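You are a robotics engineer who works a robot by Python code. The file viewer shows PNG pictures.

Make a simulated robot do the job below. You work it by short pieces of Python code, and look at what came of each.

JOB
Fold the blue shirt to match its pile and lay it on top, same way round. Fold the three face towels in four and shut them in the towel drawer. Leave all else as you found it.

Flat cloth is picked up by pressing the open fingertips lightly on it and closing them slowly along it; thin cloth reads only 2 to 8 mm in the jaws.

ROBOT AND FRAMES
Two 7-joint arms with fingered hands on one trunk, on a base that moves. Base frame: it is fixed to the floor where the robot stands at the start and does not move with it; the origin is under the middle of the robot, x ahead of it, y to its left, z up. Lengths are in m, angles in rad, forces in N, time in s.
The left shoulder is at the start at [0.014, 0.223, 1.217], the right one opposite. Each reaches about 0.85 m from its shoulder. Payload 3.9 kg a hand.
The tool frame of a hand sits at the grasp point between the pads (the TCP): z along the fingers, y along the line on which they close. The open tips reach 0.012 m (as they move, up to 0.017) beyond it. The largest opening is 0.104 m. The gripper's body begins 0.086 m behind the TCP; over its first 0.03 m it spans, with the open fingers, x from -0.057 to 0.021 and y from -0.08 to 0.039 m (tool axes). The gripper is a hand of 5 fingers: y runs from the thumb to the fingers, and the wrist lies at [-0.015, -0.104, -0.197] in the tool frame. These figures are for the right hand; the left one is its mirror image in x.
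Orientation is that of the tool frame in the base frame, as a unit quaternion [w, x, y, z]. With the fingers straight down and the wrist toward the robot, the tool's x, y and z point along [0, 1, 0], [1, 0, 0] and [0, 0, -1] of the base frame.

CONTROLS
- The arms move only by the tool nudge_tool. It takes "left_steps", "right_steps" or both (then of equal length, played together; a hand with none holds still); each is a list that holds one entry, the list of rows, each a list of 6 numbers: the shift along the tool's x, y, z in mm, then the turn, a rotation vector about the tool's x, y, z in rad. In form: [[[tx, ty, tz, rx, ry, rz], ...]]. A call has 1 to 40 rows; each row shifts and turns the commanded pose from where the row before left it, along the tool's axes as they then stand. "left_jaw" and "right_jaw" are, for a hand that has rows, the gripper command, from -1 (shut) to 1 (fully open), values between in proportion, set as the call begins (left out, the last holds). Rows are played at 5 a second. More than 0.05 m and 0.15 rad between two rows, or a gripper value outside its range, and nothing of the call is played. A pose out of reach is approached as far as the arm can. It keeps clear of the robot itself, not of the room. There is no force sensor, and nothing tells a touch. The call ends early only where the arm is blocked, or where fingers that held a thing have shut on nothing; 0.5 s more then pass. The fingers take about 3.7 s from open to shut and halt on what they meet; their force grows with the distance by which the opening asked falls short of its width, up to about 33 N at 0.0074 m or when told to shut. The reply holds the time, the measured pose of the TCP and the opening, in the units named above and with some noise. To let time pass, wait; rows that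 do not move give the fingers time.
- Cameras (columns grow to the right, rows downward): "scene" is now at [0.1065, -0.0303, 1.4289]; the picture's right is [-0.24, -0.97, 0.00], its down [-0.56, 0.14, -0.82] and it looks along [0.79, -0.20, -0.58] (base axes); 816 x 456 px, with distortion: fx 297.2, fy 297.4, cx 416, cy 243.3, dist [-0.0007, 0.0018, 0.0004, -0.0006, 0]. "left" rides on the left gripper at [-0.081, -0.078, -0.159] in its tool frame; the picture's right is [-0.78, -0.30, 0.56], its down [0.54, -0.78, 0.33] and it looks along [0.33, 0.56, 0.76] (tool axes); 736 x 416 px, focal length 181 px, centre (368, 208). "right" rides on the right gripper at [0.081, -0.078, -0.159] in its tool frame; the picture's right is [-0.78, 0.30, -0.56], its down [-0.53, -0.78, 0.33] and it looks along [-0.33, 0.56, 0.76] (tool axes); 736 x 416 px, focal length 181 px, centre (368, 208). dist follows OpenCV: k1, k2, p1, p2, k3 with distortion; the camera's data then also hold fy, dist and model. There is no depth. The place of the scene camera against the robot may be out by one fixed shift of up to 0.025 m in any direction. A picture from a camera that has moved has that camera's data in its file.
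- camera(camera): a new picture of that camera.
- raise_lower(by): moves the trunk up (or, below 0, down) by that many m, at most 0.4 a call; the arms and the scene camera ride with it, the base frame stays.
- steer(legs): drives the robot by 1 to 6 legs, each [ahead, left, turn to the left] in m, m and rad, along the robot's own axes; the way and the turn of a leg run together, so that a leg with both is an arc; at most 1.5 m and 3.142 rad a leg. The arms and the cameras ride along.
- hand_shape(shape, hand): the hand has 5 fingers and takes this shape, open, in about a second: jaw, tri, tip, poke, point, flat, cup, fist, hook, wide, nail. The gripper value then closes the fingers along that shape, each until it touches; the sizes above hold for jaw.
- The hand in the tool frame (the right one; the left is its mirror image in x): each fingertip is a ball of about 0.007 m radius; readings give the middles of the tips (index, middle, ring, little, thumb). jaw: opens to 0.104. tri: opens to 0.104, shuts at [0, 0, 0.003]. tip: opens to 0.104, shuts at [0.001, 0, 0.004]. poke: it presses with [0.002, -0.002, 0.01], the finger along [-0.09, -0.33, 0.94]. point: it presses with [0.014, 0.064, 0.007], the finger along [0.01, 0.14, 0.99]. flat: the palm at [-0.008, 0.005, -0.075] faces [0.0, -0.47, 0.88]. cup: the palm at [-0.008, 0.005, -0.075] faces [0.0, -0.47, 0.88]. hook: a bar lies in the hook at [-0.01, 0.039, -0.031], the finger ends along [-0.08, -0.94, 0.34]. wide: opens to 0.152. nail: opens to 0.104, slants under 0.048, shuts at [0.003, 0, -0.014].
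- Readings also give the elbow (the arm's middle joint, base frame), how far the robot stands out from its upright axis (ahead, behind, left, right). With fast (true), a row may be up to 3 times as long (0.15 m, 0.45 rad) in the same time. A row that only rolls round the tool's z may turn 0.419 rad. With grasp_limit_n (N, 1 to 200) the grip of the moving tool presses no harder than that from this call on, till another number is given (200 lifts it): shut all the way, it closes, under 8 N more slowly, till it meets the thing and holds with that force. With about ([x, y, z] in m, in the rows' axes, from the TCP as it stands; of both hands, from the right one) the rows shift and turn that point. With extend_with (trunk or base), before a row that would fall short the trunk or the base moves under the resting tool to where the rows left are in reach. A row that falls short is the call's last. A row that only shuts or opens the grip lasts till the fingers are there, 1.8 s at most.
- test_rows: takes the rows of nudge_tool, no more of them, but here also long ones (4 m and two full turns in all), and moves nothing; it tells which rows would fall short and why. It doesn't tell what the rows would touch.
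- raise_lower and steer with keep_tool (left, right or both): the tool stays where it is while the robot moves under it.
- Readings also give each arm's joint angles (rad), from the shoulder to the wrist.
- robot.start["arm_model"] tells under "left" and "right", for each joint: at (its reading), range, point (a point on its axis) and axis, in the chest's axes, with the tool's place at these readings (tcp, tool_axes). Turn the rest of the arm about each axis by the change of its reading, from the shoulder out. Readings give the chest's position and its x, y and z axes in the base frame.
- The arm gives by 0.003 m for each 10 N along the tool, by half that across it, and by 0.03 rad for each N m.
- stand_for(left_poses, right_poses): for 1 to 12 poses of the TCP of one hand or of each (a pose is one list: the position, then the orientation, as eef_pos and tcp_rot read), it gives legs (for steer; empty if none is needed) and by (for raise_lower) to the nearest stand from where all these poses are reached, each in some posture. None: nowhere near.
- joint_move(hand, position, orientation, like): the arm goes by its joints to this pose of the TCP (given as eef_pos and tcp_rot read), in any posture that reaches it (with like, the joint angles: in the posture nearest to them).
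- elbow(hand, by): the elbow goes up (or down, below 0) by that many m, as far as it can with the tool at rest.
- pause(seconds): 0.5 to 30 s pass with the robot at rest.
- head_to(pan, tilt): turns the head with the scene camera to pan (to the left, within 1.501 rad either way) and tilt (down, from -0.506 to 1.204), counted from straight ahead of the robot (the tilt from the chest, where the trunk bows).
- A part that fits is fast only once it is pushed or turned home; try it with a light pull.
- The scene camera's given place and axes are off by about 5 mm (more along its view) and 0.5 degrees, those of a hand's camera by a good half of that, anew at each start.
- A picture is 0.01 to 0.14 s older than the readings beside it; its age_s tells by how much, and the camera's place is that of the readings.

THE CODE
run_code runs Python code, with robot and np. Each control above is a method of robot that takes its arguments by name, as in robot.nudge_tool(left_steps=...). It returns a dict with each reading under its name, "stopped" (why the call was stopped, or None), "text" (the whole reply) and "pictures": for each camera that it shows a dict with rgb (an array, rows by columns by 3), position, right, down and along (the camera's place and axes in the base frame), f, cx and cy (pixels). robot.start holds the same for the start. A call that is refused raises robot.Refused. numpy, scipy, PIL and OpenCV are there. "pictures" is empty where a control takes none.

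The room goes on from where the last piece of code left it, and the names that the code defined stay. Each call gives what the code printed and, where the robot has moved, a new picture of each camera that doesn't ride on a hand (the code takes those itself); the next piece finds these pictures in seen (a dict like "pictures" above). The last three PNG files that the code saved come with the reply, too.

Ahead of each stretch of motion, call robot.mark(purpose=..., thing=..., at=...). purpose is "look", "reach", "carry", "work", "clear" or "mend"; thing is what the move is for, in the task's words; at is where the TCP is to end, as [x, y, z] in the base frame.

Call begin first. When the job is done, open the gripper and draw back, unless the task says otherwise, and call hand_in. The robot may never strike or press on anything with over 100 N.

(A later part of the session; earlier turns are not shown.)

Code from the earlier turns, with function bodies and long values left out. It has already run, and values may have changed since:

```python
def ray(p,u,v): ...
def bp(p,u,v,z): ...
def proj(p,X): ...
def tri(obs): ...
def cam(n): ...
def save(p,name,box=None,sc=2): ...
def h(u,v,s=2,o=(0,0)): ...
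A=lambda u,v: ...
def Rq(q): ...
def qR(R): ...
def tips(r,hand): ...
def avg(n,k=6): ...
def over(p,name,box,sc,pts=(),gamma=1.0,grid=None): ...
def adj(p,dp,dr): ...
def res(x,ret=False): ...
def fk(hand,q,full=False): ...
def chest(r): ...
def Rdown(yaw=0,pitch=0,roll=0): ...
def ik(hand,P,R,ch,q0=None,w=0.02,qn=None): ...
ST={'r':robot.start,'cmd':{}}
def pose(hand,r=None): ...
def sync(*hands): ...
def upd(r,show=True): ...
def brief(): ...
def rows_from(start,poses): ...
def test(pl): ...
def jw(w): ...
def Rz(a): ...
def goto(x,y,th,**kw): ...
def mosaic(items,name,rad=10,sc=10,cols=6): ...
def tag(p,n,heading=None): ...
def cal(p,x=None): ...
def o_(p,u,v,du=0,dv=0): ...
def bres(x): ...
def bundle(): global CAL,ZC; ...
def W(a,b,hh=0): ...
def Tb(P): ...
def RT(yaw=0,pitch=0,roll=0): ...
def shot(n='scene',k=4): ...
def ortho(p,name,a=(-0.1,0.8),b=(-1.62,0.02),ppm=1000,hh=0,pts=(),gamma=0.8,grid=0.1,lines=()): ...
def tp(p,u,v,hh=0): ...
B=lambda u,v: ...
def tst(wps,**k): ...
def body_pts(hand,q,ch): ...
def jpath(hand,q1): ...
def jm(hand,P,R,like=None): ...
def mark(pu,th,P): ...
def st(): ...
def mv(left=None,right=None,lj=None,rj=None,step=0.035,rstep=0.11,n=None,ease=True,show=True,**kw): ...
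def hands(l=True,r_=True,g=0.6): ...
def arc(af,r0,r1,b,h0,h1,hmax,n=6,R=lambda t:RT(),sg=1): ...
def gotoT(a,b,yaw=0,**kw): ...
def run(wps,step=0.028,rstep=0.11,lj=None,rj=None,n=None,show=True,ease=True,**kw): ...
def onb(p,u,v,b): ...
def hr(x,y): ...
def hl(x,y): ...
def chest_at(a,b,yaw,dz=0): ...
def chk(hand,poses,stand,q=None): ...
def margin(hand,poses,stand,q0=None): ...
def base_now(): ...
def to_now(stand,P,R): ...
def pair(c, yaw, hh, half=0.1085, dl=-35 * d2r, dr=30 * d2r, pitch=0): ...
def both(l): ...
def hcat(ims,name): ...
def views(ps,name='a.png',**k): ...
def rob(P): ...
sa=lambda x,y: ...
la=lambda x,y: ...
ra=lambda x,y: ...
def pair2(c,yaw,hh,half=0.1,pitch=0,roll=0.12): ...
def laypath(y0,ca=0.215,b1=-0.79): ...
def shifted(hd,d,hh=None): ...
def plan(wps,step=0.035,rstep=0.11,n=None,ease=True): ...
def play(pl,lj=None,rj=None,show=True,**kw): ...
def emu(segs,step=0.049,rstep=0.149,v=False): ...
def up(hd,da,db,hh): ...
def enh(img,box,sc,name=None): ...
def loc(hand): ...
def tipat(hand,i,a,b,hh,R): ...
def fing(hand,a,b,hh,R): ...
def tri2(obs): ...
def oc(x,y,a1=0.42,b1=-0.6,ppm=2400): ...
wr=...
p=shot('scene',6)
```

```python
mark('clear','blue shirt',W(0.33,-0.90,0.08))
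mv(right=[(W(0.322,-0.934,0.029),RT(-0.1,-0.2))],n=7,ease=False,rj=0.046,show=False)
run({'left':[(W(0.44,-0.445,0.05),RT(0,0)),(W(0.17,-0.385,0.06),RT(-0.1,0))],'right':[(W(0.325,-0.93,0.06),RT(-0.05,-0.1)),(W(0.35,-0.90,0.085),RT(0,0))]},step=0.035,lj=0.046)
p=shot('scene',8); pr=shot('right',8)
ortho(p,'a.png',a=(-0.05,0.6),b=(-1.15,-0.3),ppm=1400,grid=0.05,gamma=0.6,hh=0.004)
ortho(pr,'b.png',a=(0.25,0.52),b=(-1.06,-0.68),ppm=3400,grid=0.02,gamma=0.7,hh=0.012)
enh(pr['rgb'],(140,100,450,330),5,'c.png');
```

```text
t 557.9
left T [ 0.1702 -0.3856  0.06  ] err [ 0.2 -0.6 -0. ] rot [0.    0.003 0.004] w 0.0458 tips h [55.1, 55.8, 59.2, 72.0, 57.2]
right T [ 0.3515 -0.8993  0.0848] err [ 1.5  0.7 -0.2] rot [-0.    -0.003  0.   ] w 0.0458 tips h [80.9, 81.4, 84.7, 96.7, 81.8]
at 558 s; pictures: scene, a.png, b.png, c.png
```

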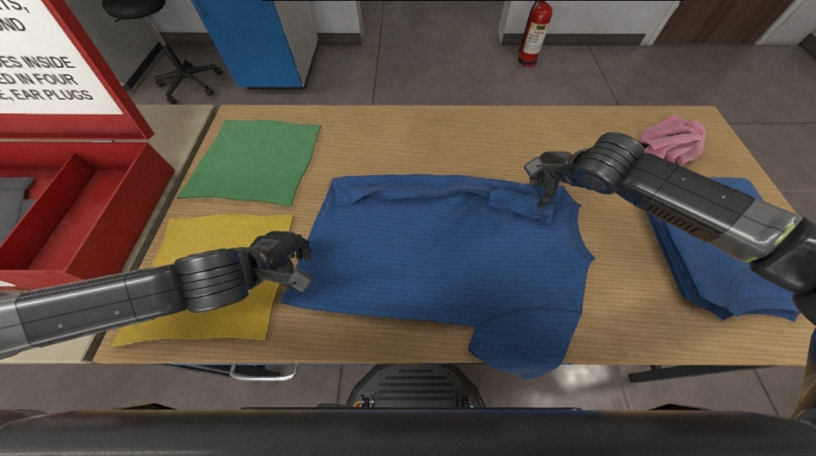

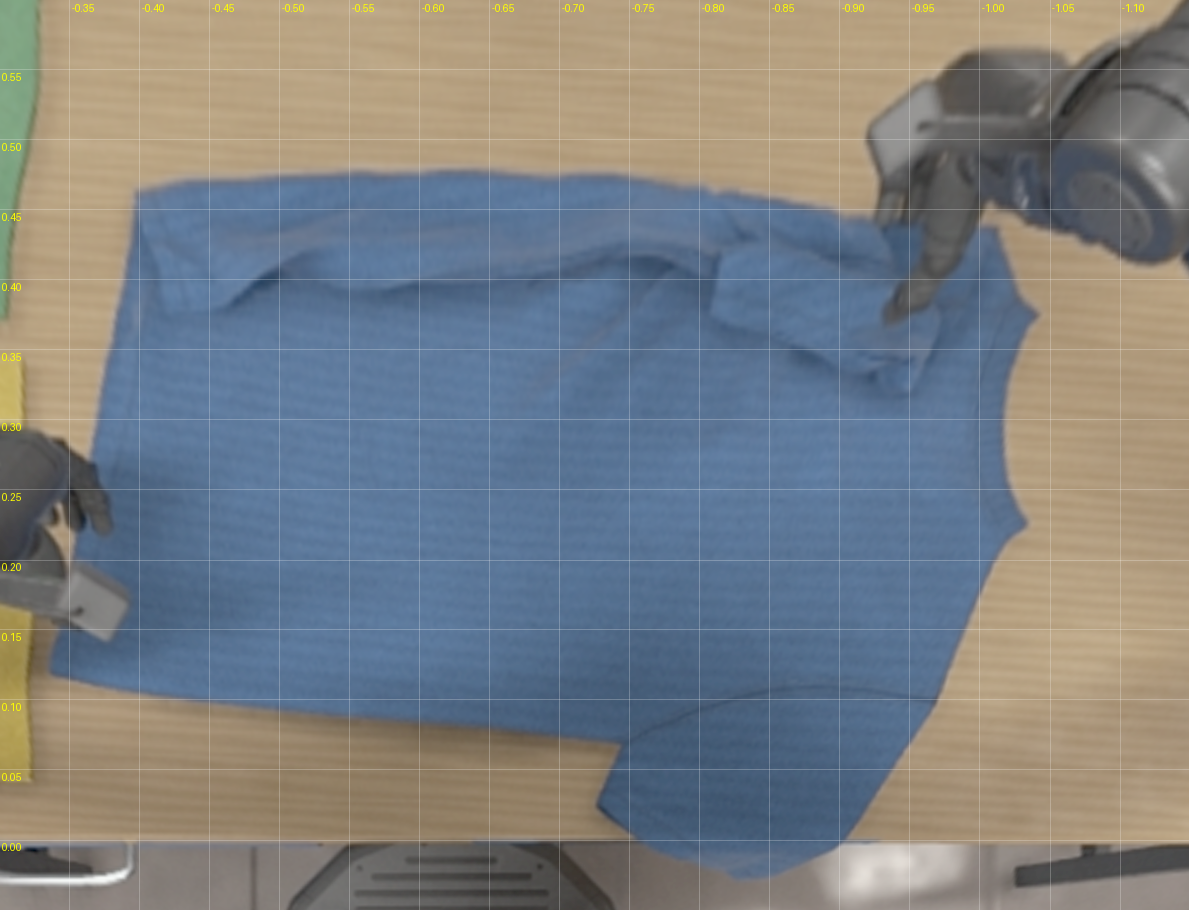

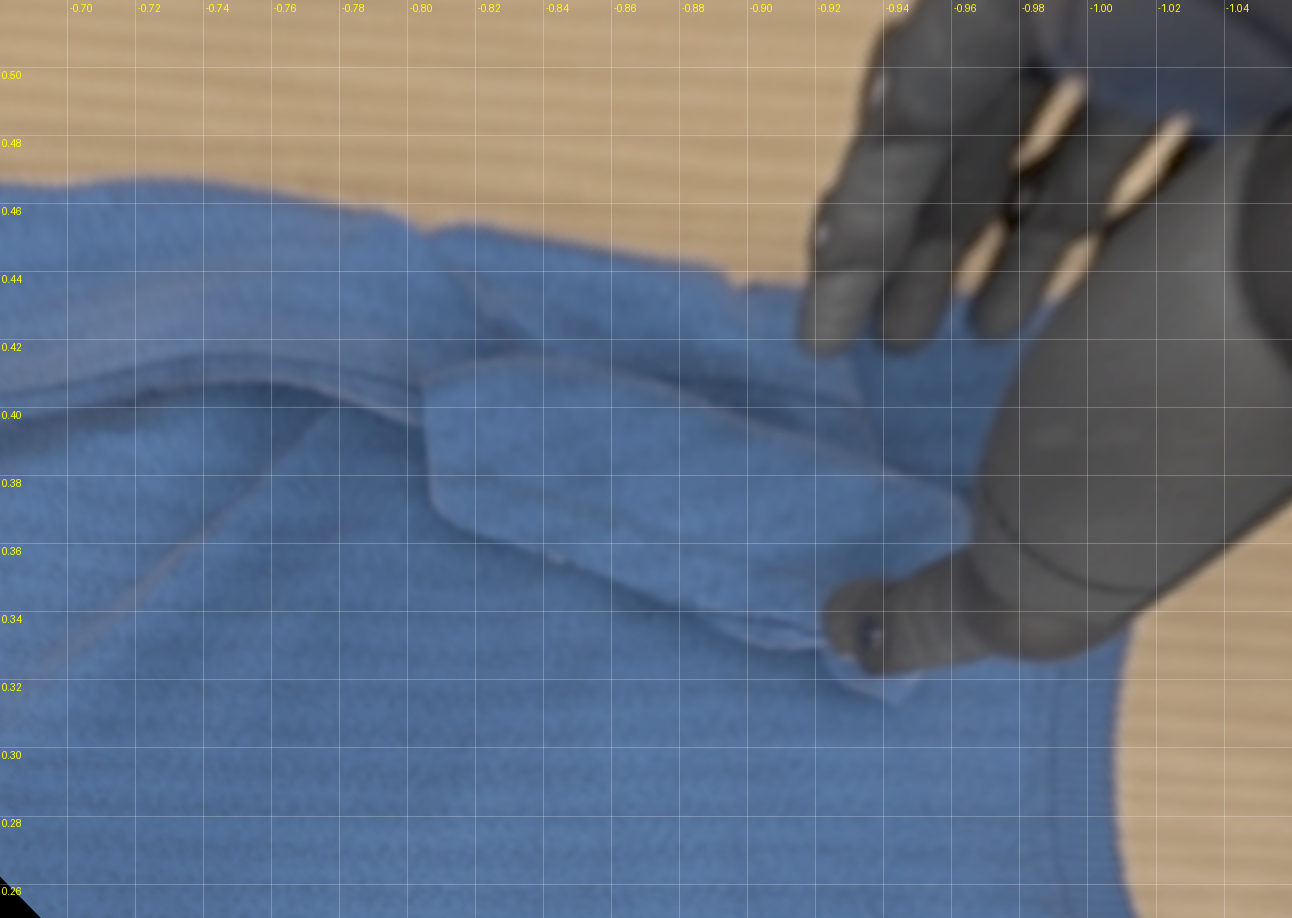

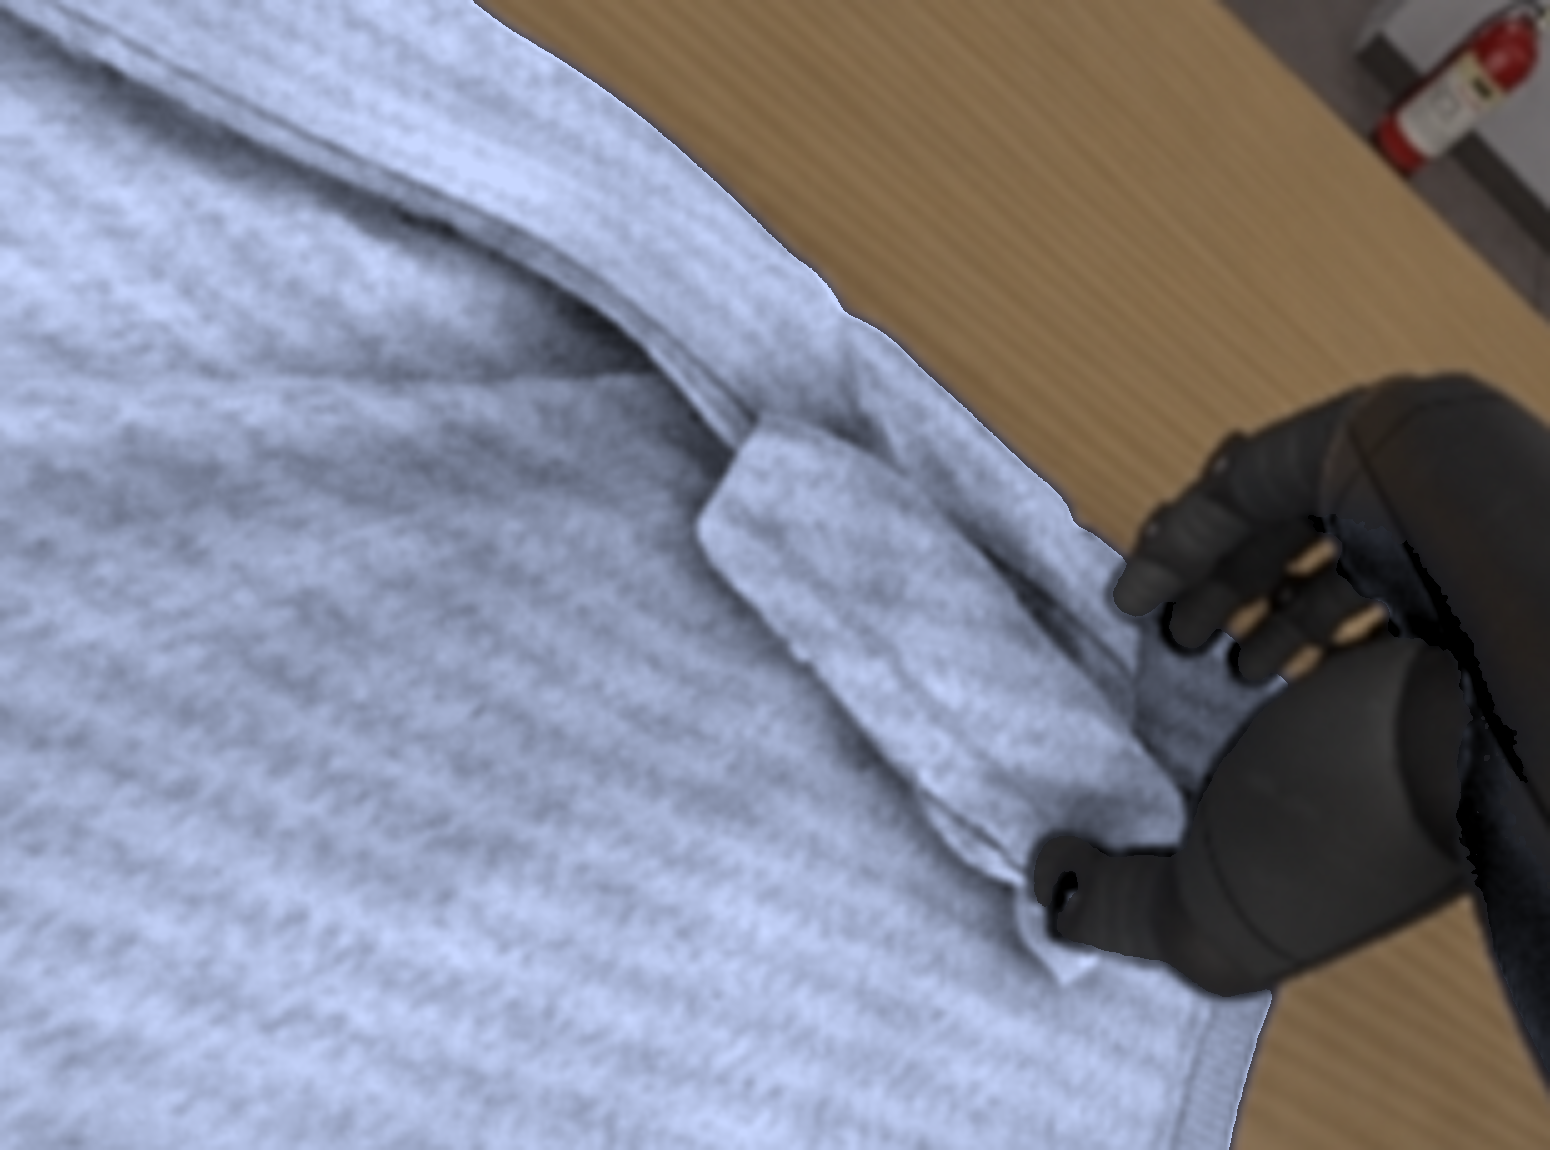

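```python
mark('reach','blue shirt',W(0.042,-0.855,0.0075))
gotoT(-0.225,-0.62,0); sync()
RLn=RT(-0.14,0); RRn=RT(-0.15,0)
run({'left':[(W(0.135,-0.378,0.04),RLn),(W(0.139,-0.378,0.028),RLn)],'right':[(W(0.10,-0.865,0.06),RT(-0.1,0)),(W(0.043,-0.853,0.028),RRn)]},step=0.03,lj=0.038,rj=0.044)
p=shot('scene',4); pl=shot('left',4); pr=shot('right',4)
def tp_(hand,R=None):
    return [Tb(x)[:2] for x in tips(ST['r'],hand)]
print(np.round(tp_('left'),3),np.round(tp_('right'),3))
a1=ortho(pl,'a.png',a=(0.06,0.24),b=(-0.5,-0.3),ppm=4000,grid=0.02,gamma=0.7,hh=0.0)
a2=ortho(pr,'b.png',a=(-0.06,0.16),b=(-0.98,-0.7),ppm=4000,grid=0.02,gamma=0.7,hh=0.0)
```

```text
t 559.6 stopped None base [0.43, -0.7974, -0.056] chest [0.4037, -0.7962, 1.218] out [0.57, 0.35, 0.59, 0.56]
  left [0.7673, -0.5819, 0.8441] w 0.0458 err [0. 0. 0.] q [0.695, 1.229, -1.36, 2.37, 0.271, -1.108, 1.312] el [0.559, -0.279, 1.121]
  right [0.9175, -1.1055, 0.8685] w 0.0458 err [0. 0. 0.] q [0.918, 0.995, -1.187, 1.812, 0.677, -1.031, 0.935] el [0.571, -1.295, 1.104]
robot T [-0.2229 -0.6231] 0.003499999999999996
t 562.5
left T [ 0.1388 -0.3778  0.0282] err [-0.2  0.2  0.2] rot [0.    0.    0.005] w 0.0372 tips h [23.7, 24.2, 27.2, 40.2, 25.5]
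right T [ 0.0438 -0.8536  0.027 ] err [ 0.8 -0.6 -1. ] rot [-0.003 -0.005  0.004] w 0.0445 tips h [24.1, 23.1, 27.3, 39.2, 23.9]
[[ 0.163 -0.387]
 [ 0.166 -0.37 ]
 [ 0.168 -0.355]
 [ 0.174 -0.34 ]
 [ 0.113 -0.374]] [[ 0.073 -0.852]
 [ 0.072 -0.868]
 [ 0.07  -0.886]
 [ 0.069 -0.9  ]
 [ 0.013 -0.849]]
at 563 s; pictures: scene, a.png, b.png
```

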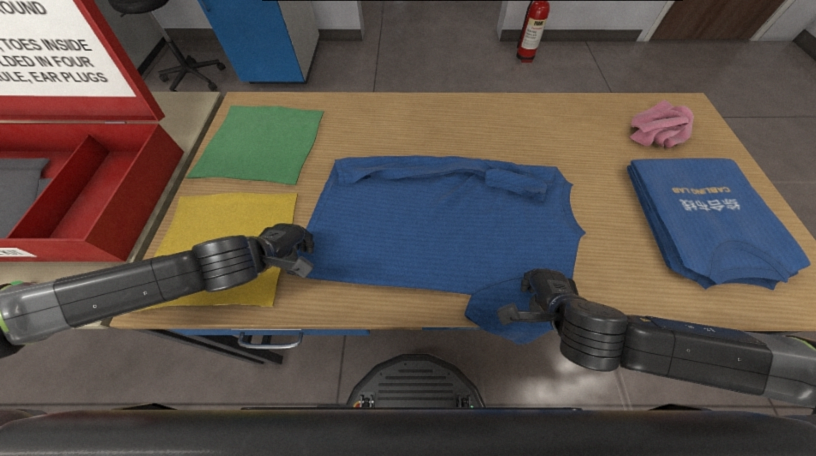

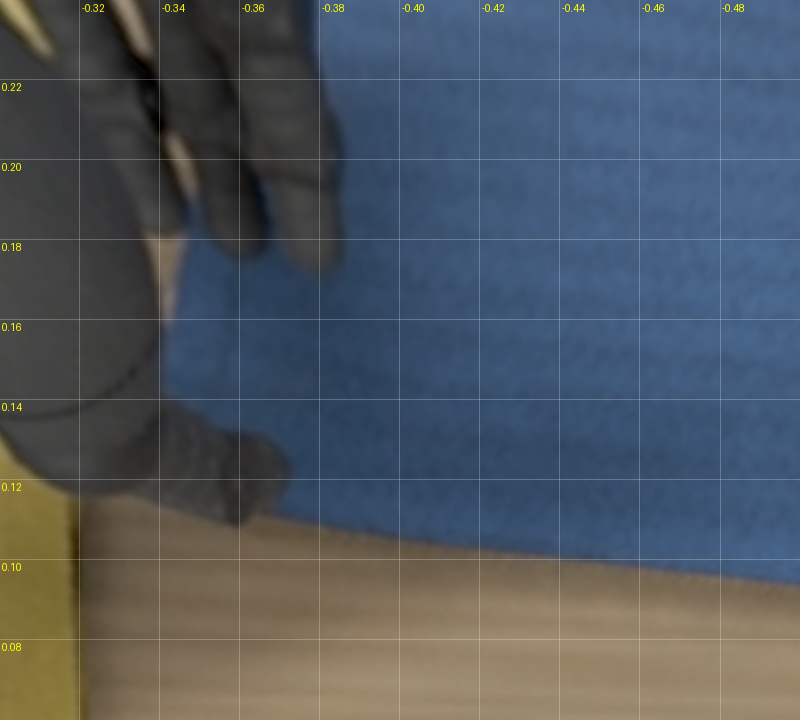

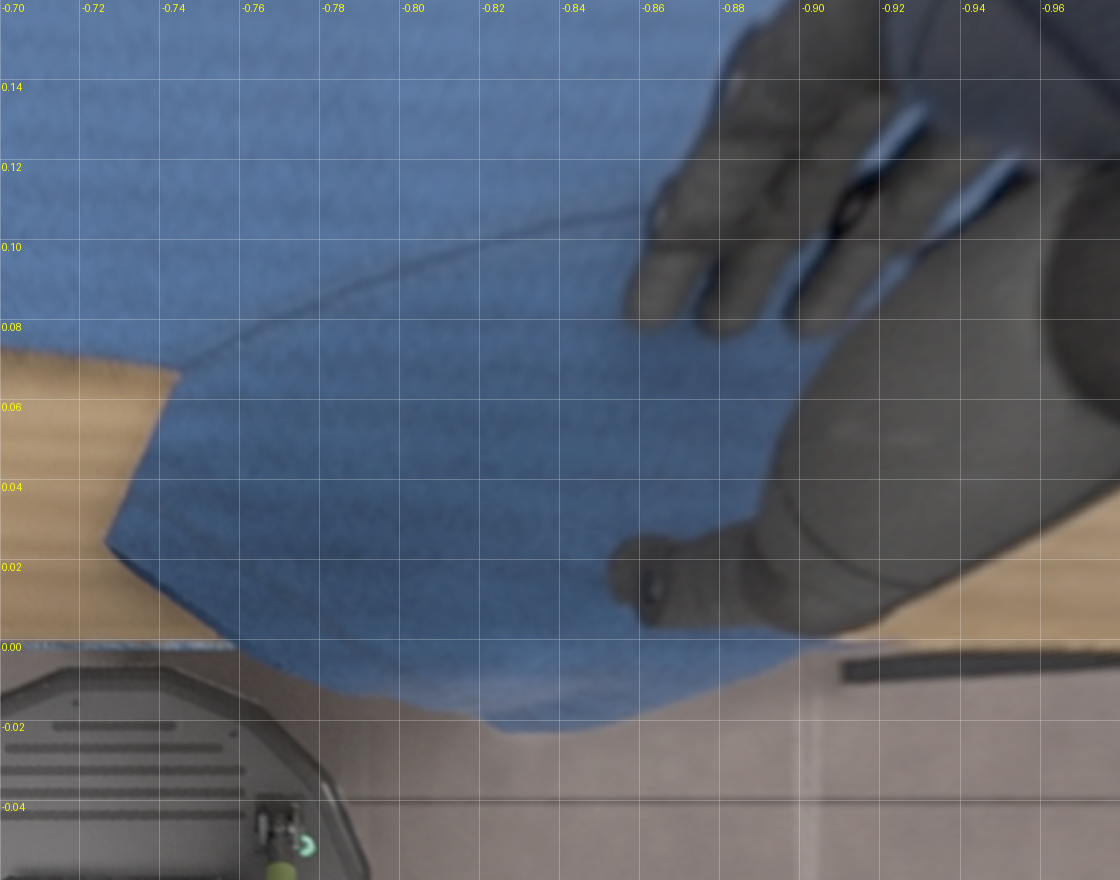

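```python
run({'left':[(W(0.141,-0.378,0.0077),RLn)],'right':[(W(0.040,-0.848,0.0077),RRn)]},n=4)
mark('work','blue shirt',W(0.06,-0.852,0.03))
mv(left=[shifted('left',0.019,0.0077)],right=[shifted('right',0.022,0.0077)],n=8,ease=False,lj=0,rj=0,show=False)
mv(left=[up('left',0.001,0.0,0.024)],right=[up('right',0.001,0,0.028)],n=3)
p=shot('scene',4)
ortho(p,'a.png',a=(-0.1,0.55),b=(-1.15,-0.3),ppm=1300,grid=0.05,gamma=0.6,hh=0.004)
hands()
```

```text
t 563.8
left T [ 0.141  -0.3778  0.0092] err [0.  0.2 1.5] rot [-0.001 -0.006  0.004] w 0.0372 tips h [4.8, 5.4, 8.4, 21.4, 4.7]
right T [ 0.0408 -0.8486  0.0097] err [ 0.8 -0.6  2. ] rot [-0.002 -0.007  0.004] w 0.0445 tips h [6.8, 5.8, 10.0, 21.9, 6.6]
t 567.8
left T [ 0.1612 -0.3808  0.0238] err [ 0.4 -0.1 -0.2] rot [0.    0.    0.005] w 0.0 tips h [18.3, 19.9, 23.3, 36.0, 21.3]
right T [ 0.0635 -0.8518  0.0271] err [ 0.7 -0.5 -0.9] rot [-0.003 -0.005  0.004] w 0.0 tips h [23.3, 21.7, 27.0, 39.5, 22.7]
at 568 s; pictures: scene, a.png, h.png
```

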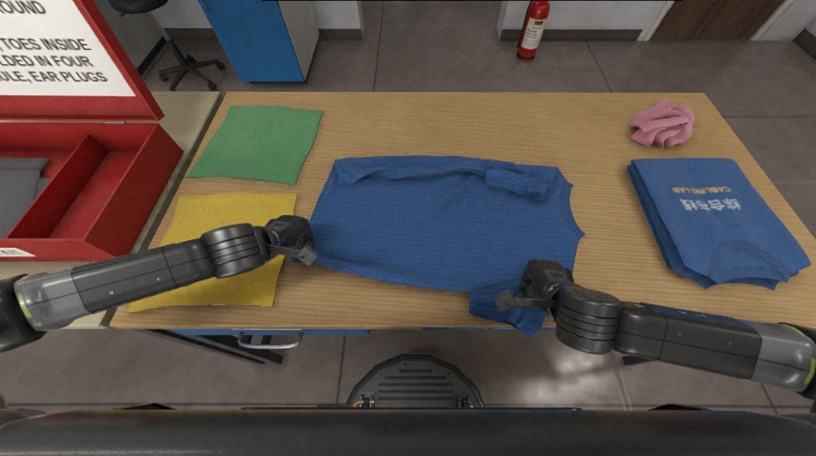

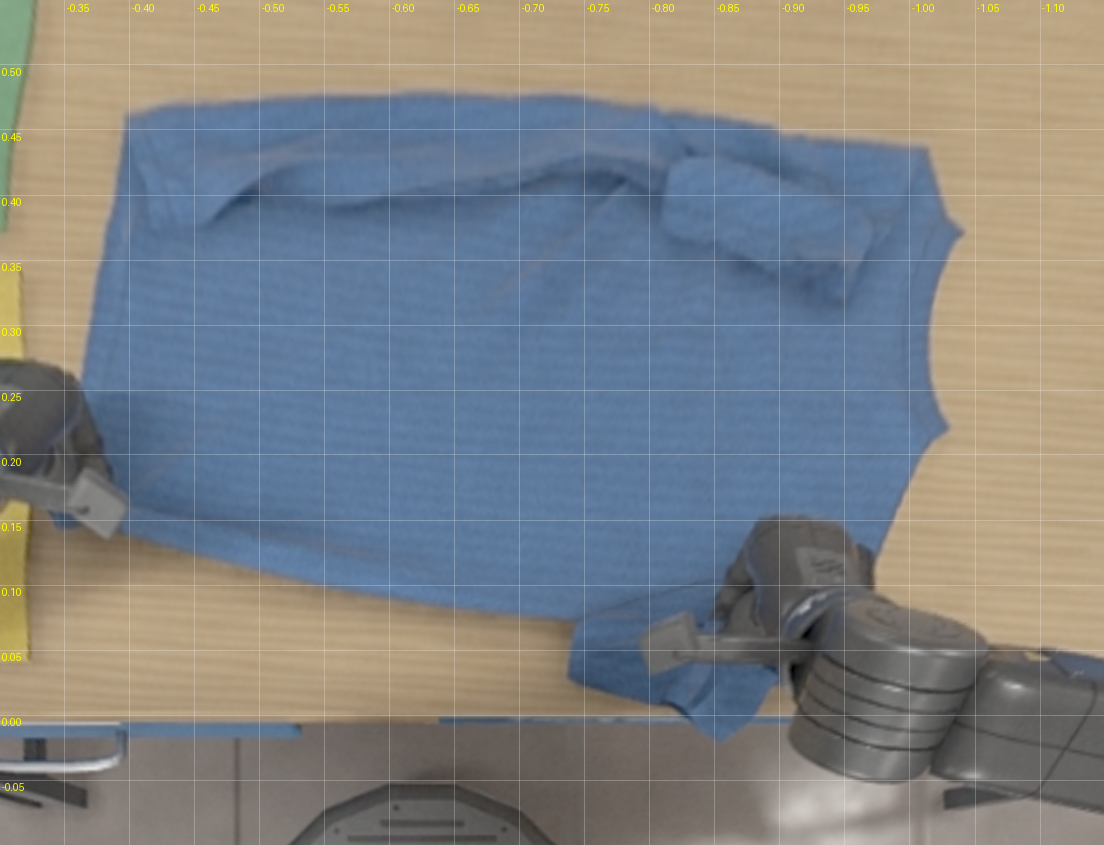

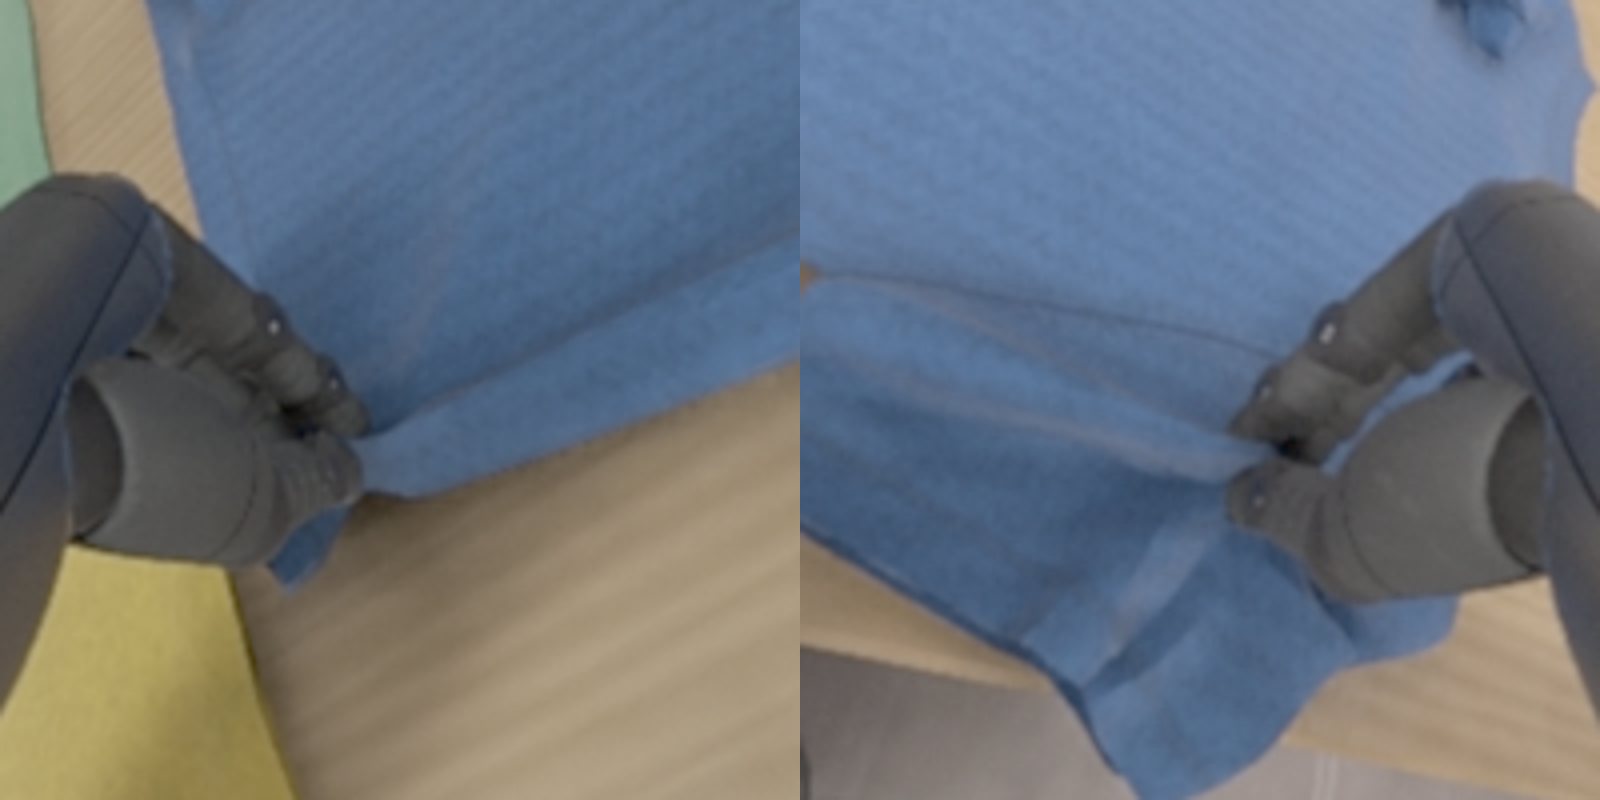

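```python
mark('work','blue shirt',W(-0.05,-0.936,0.04))
mv(left=[up('left',-0.02,0.001,0.024)],right=[up('right',-0.002,-0.002,0.04)],n=2,show=False)
gotoT(-0.335,-0.703,0); sync(); st()
run({'left':[(W(0.005,-0.457,0.024),RT(-0.05,0))],'right':[(W(-0.052,-0.938,0.04),RT(-0.08,0))]},n=3)
p=shot('scene',6)
ortho(p,'a.png',a=(-0.15,0.45),b=(-1.25,-0.3),ppm=1300,grid=0.05,gamma=0.6,hh=0.002)
hands()
```

```text
t 571.0 stopped None base [0.3109, -0.8668, -0.061] chest [0.2847, -0.8687, 1.2175] out [0.41, 0.35, 0.58, 0.58]
  left [0.6897, -0.6496, 0.8085] w 0.0 err [0. 0. 0.] q [0.681, 1.159, -1.34, 2.169, 0.297, -0.963, 1.215] el [0.454, -0.3621, 1.103]
  right [0.5812, -1.118, 0.8235] w 0.0 err [0. 0. 0.] q [0.501, 1.143, -1.333, 2.433, 0.052, -1.374, 1.576] el [0.37, -1.387, 1.084]
robot T [-0.3377 -0.6994] -0.0015000000000000013
left T [ 0.0275 -0.4601  0.0245] err [0. 0. 0.] rot [0. 0. 0.] w 0.0 tips h [19.0, 20.6, 24.0, 36.8, 22.0]
right T [-0.0529 -0.9341  0.0395] err [0. 0. 0.] rot [0. 0. 0.] w 0.0 tips h [35.7, 34.1, 39.3, 51.7, 35.2]
t 572.5
left T [ 0.0058 -0.4564  0.0234] err [ 0.8  0.6 -0.6] rot [-0.    -0.003 -0.001] w 0.0 tips h [17.9, 19.5, 22.9, 35.6, 20.9]
right T [-0.0507 -0.9376  0.0403] err [1.3 0.4 0.3] rot [-0.    -0.003 -0.003] w 0.0 tips h [36.5, 34.9, 40.1, 52.6, 36.0]
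at 573 s; pictures: scene, a.png, h.png
```

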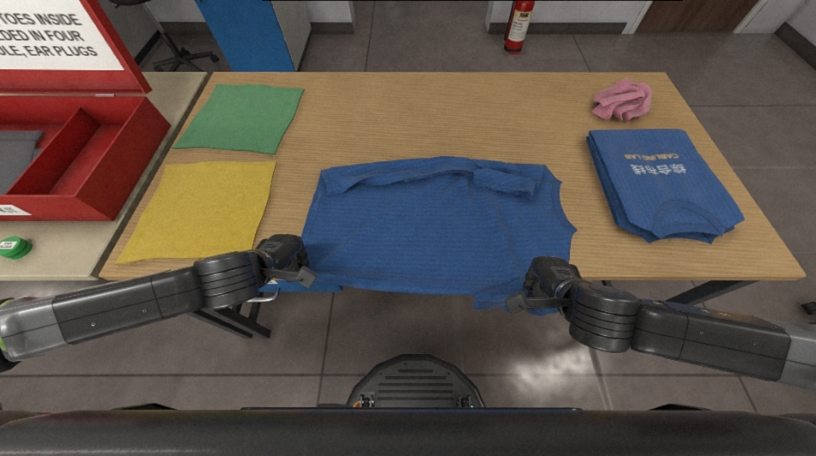

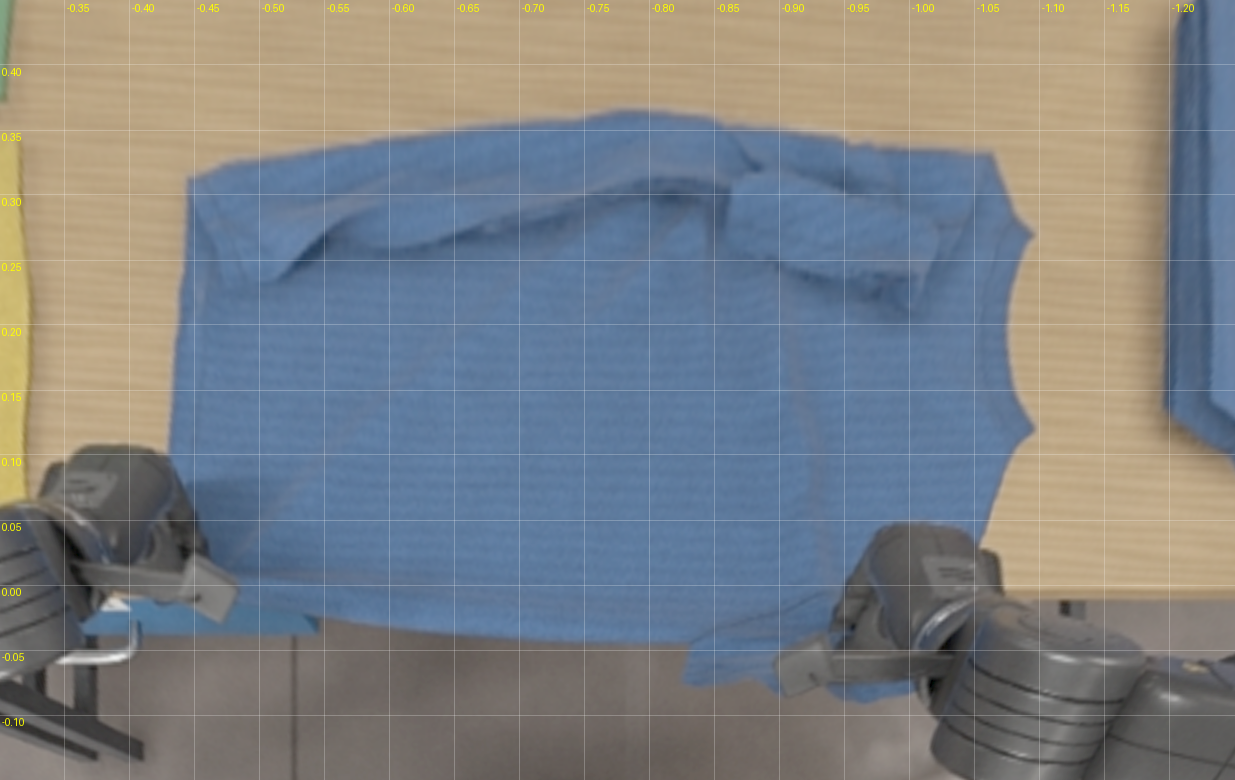

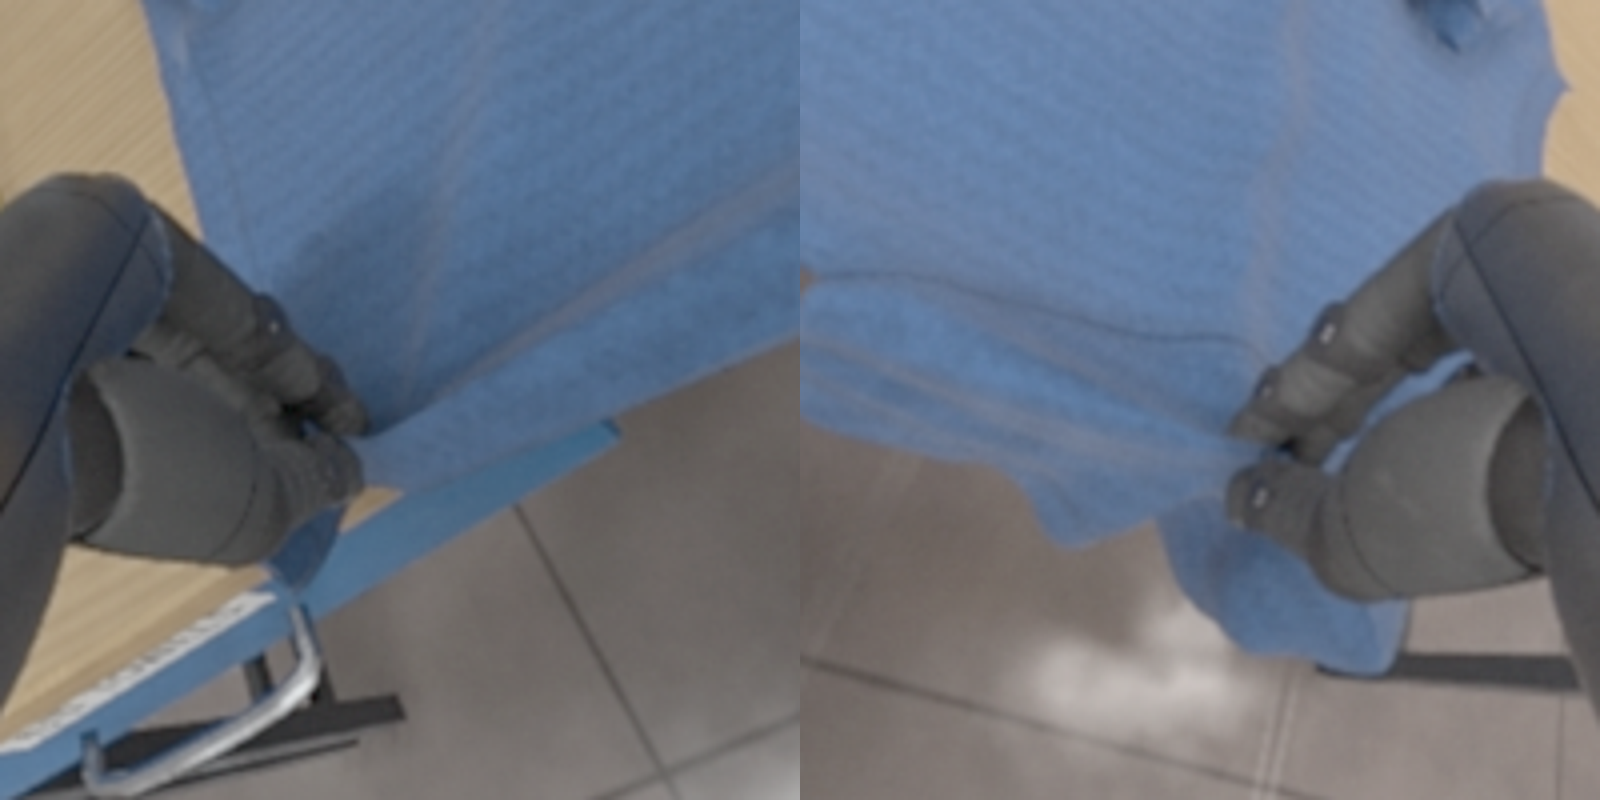

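```python
wl=[(W(0.018,-0.457,0.044),RT(0,0.08)),(W(0.048,-0.457,0.053),RT(0,0.16)),(W(0.08,-0.457,0.041),RT(0,0.25)),(W(0.095,-0.457,0.021),RT(0,0.33))]
wr=[(W(-0.02,-0.939,0.087),RT(0,0.08)),(W(0.053,-0.94,0.113),RT(0,0.16)),(W(0.125,-0.94,0.086),RT(0,0.25)),(W(0.162,-0.94,0.027),RT(0,0.33))]
mark('work','blue shirt',wr[-1][0])
run({'left':wl,'right':wr},step=0.02)
p=shot('scene',6)
ortho(p,'a.png',a=(-0.1,0.45),b=(-1.25,-0.3),ppm=1300,grid=0.05,gamma=0.6,hh=0.004)
hands()
```

```text
t 577.3
left T [ 0.0964 -0.4567  0.0199] err [ 1.4  0.3 -1.1] rot [-0.004 -0.     0.001] w 0.0 tips h [14.3, 15.1, 19.3, 30.6, 19.6]
right T [ 0.1628 -0.9391  0.0271] err [0.8 0.9 0.1] rot [-0.001 -0.     0.001] w 0.0 tips h [22.7, 20.8, 27.0, 38.6, 26.0]
at 577 s; pictures: scene, a.png, h.png
```

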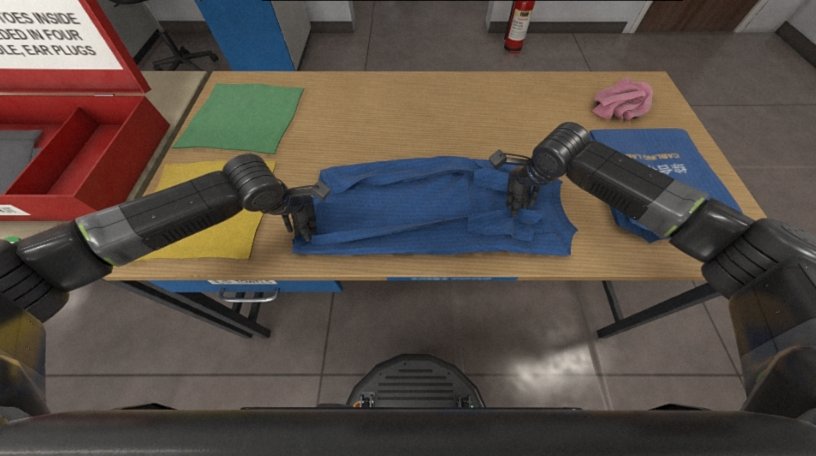

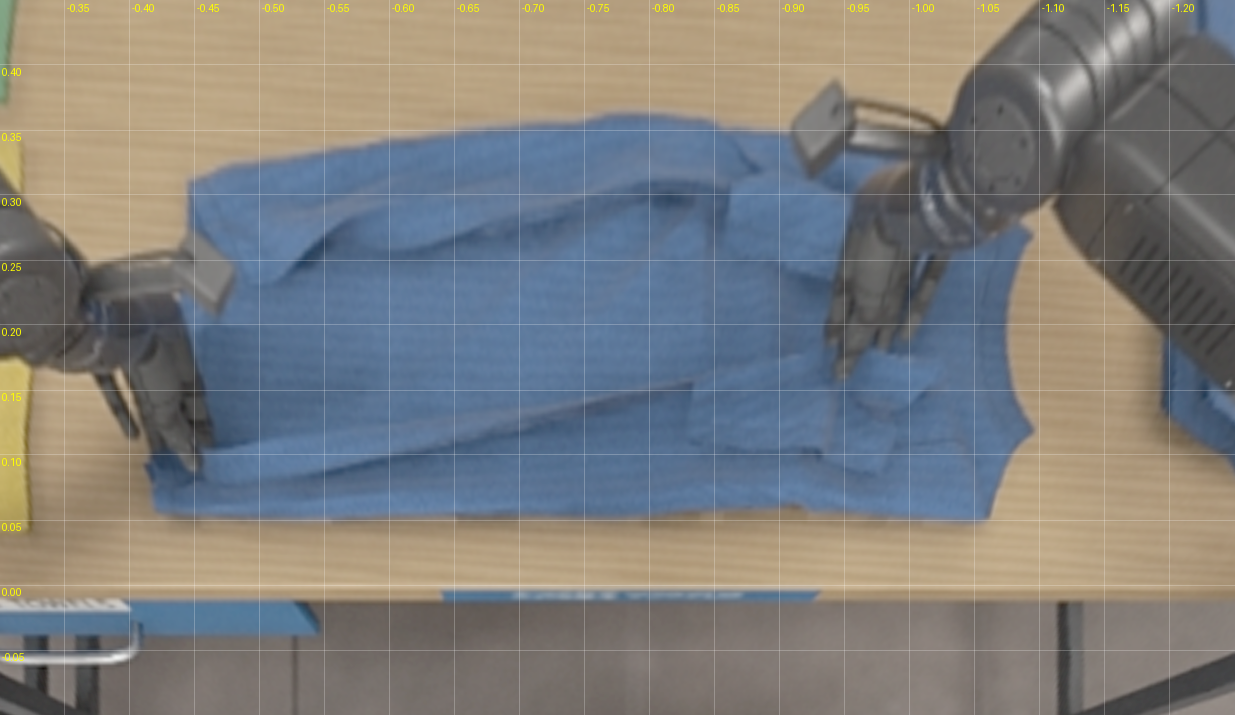

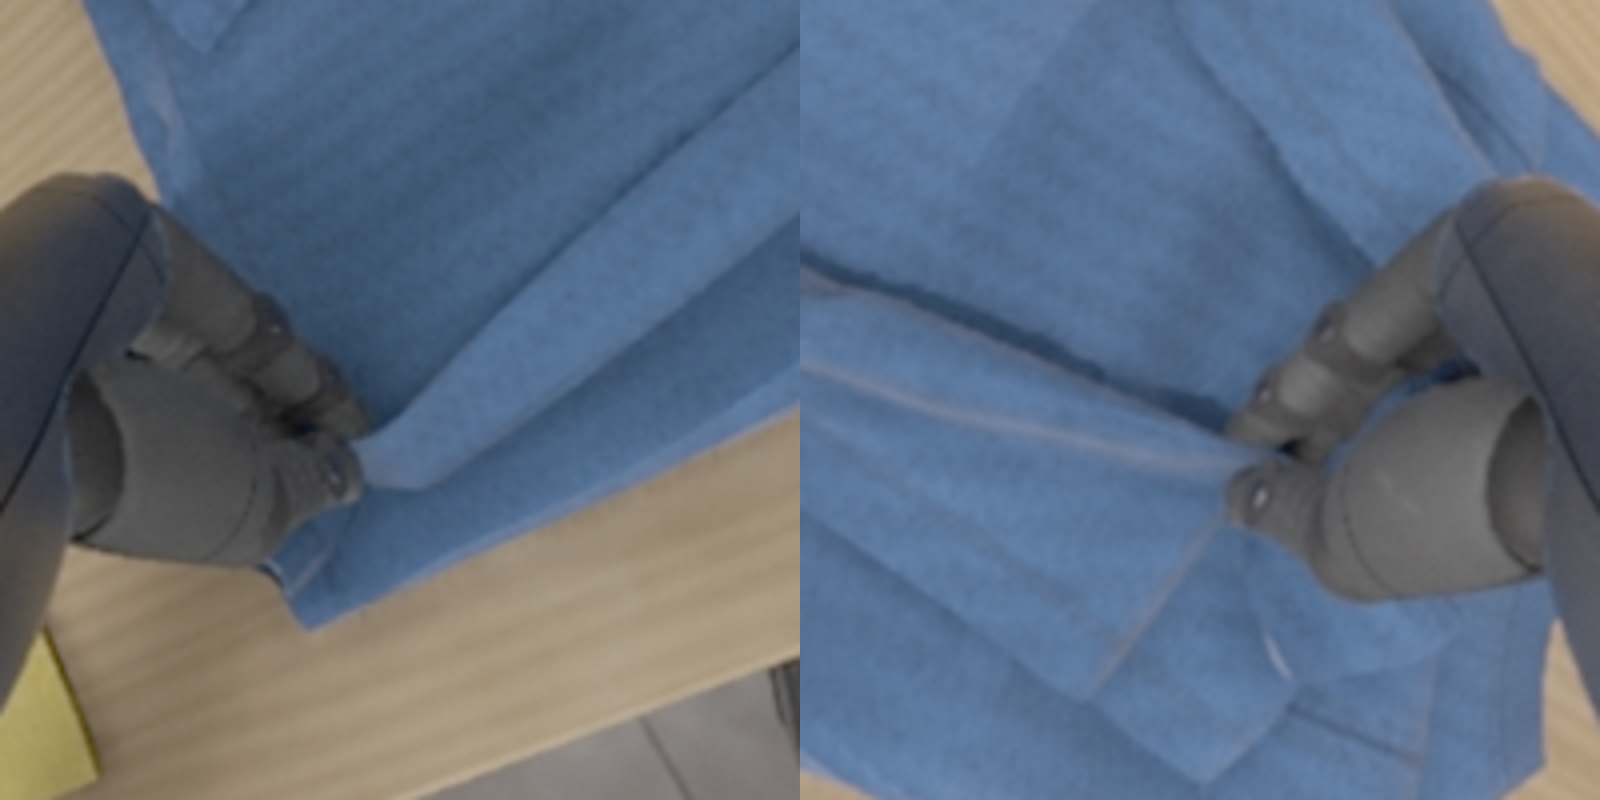

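```python
mark('work','blue shirt',W(0.187,-0.94,0.026))
run({'left':[(W(0.108,-0.457,0.024),RT(0,0.33)),(W(0.118,-0.457,0.019),RT(0,0.33))],'right':[(W(0.176,-0.94,0.032),RT(0,0.33)),(W(0.187,-0.94,0.025),RT(0,0.33))]},n=4,show=False)
mark('clear','blue shirt',W(0.22,-0.95,0.08))
mv(left=[(W(0.141,-0.457,0.023),RT(0,0.05))],right=[(W(0.21,-0.94,0.029),RT(0,0.05))],n=7,ease=False,lj=0.046,rj=0.046,show=False)
run({'left':[(W(0.16,-0.457,0.04),RT(0,0)),(W(0.17,-0.47,0.08),RT(-0.3,0))],'right':[(W(0.225,-0.94,0.05),RT(0,0)),(W(0.24,-0.99,0.09),RT(0.4,0))]},step=0.025)
p=shot('scene',8)
ortho(p,'a.png',a=(-0.05,0.45),b=(-1.25,-0.3),ppm=1400,grid=0.05,gamma=0.6,hh=0.006)
hands()
```

```text
t 582.7
left T [ 0.1708 -0.4693  0.0791] err [ 0.8  0.7 -0.9] rot [0.001 0.003 0.004] w 0.0463 tips h [75.1, 74.8, 79.5, 91.5, 77.0]
right T [ 0.2397 -0.9894  0.0888] err [-0.3  0.6 -1.2] rot [-0.     0.003 -0.002] w 0.0463 tips h [84.6, 85.1, 88.7, 100.8, 86.5]
at 583 s; pictures: scene, a.png, h.png
```

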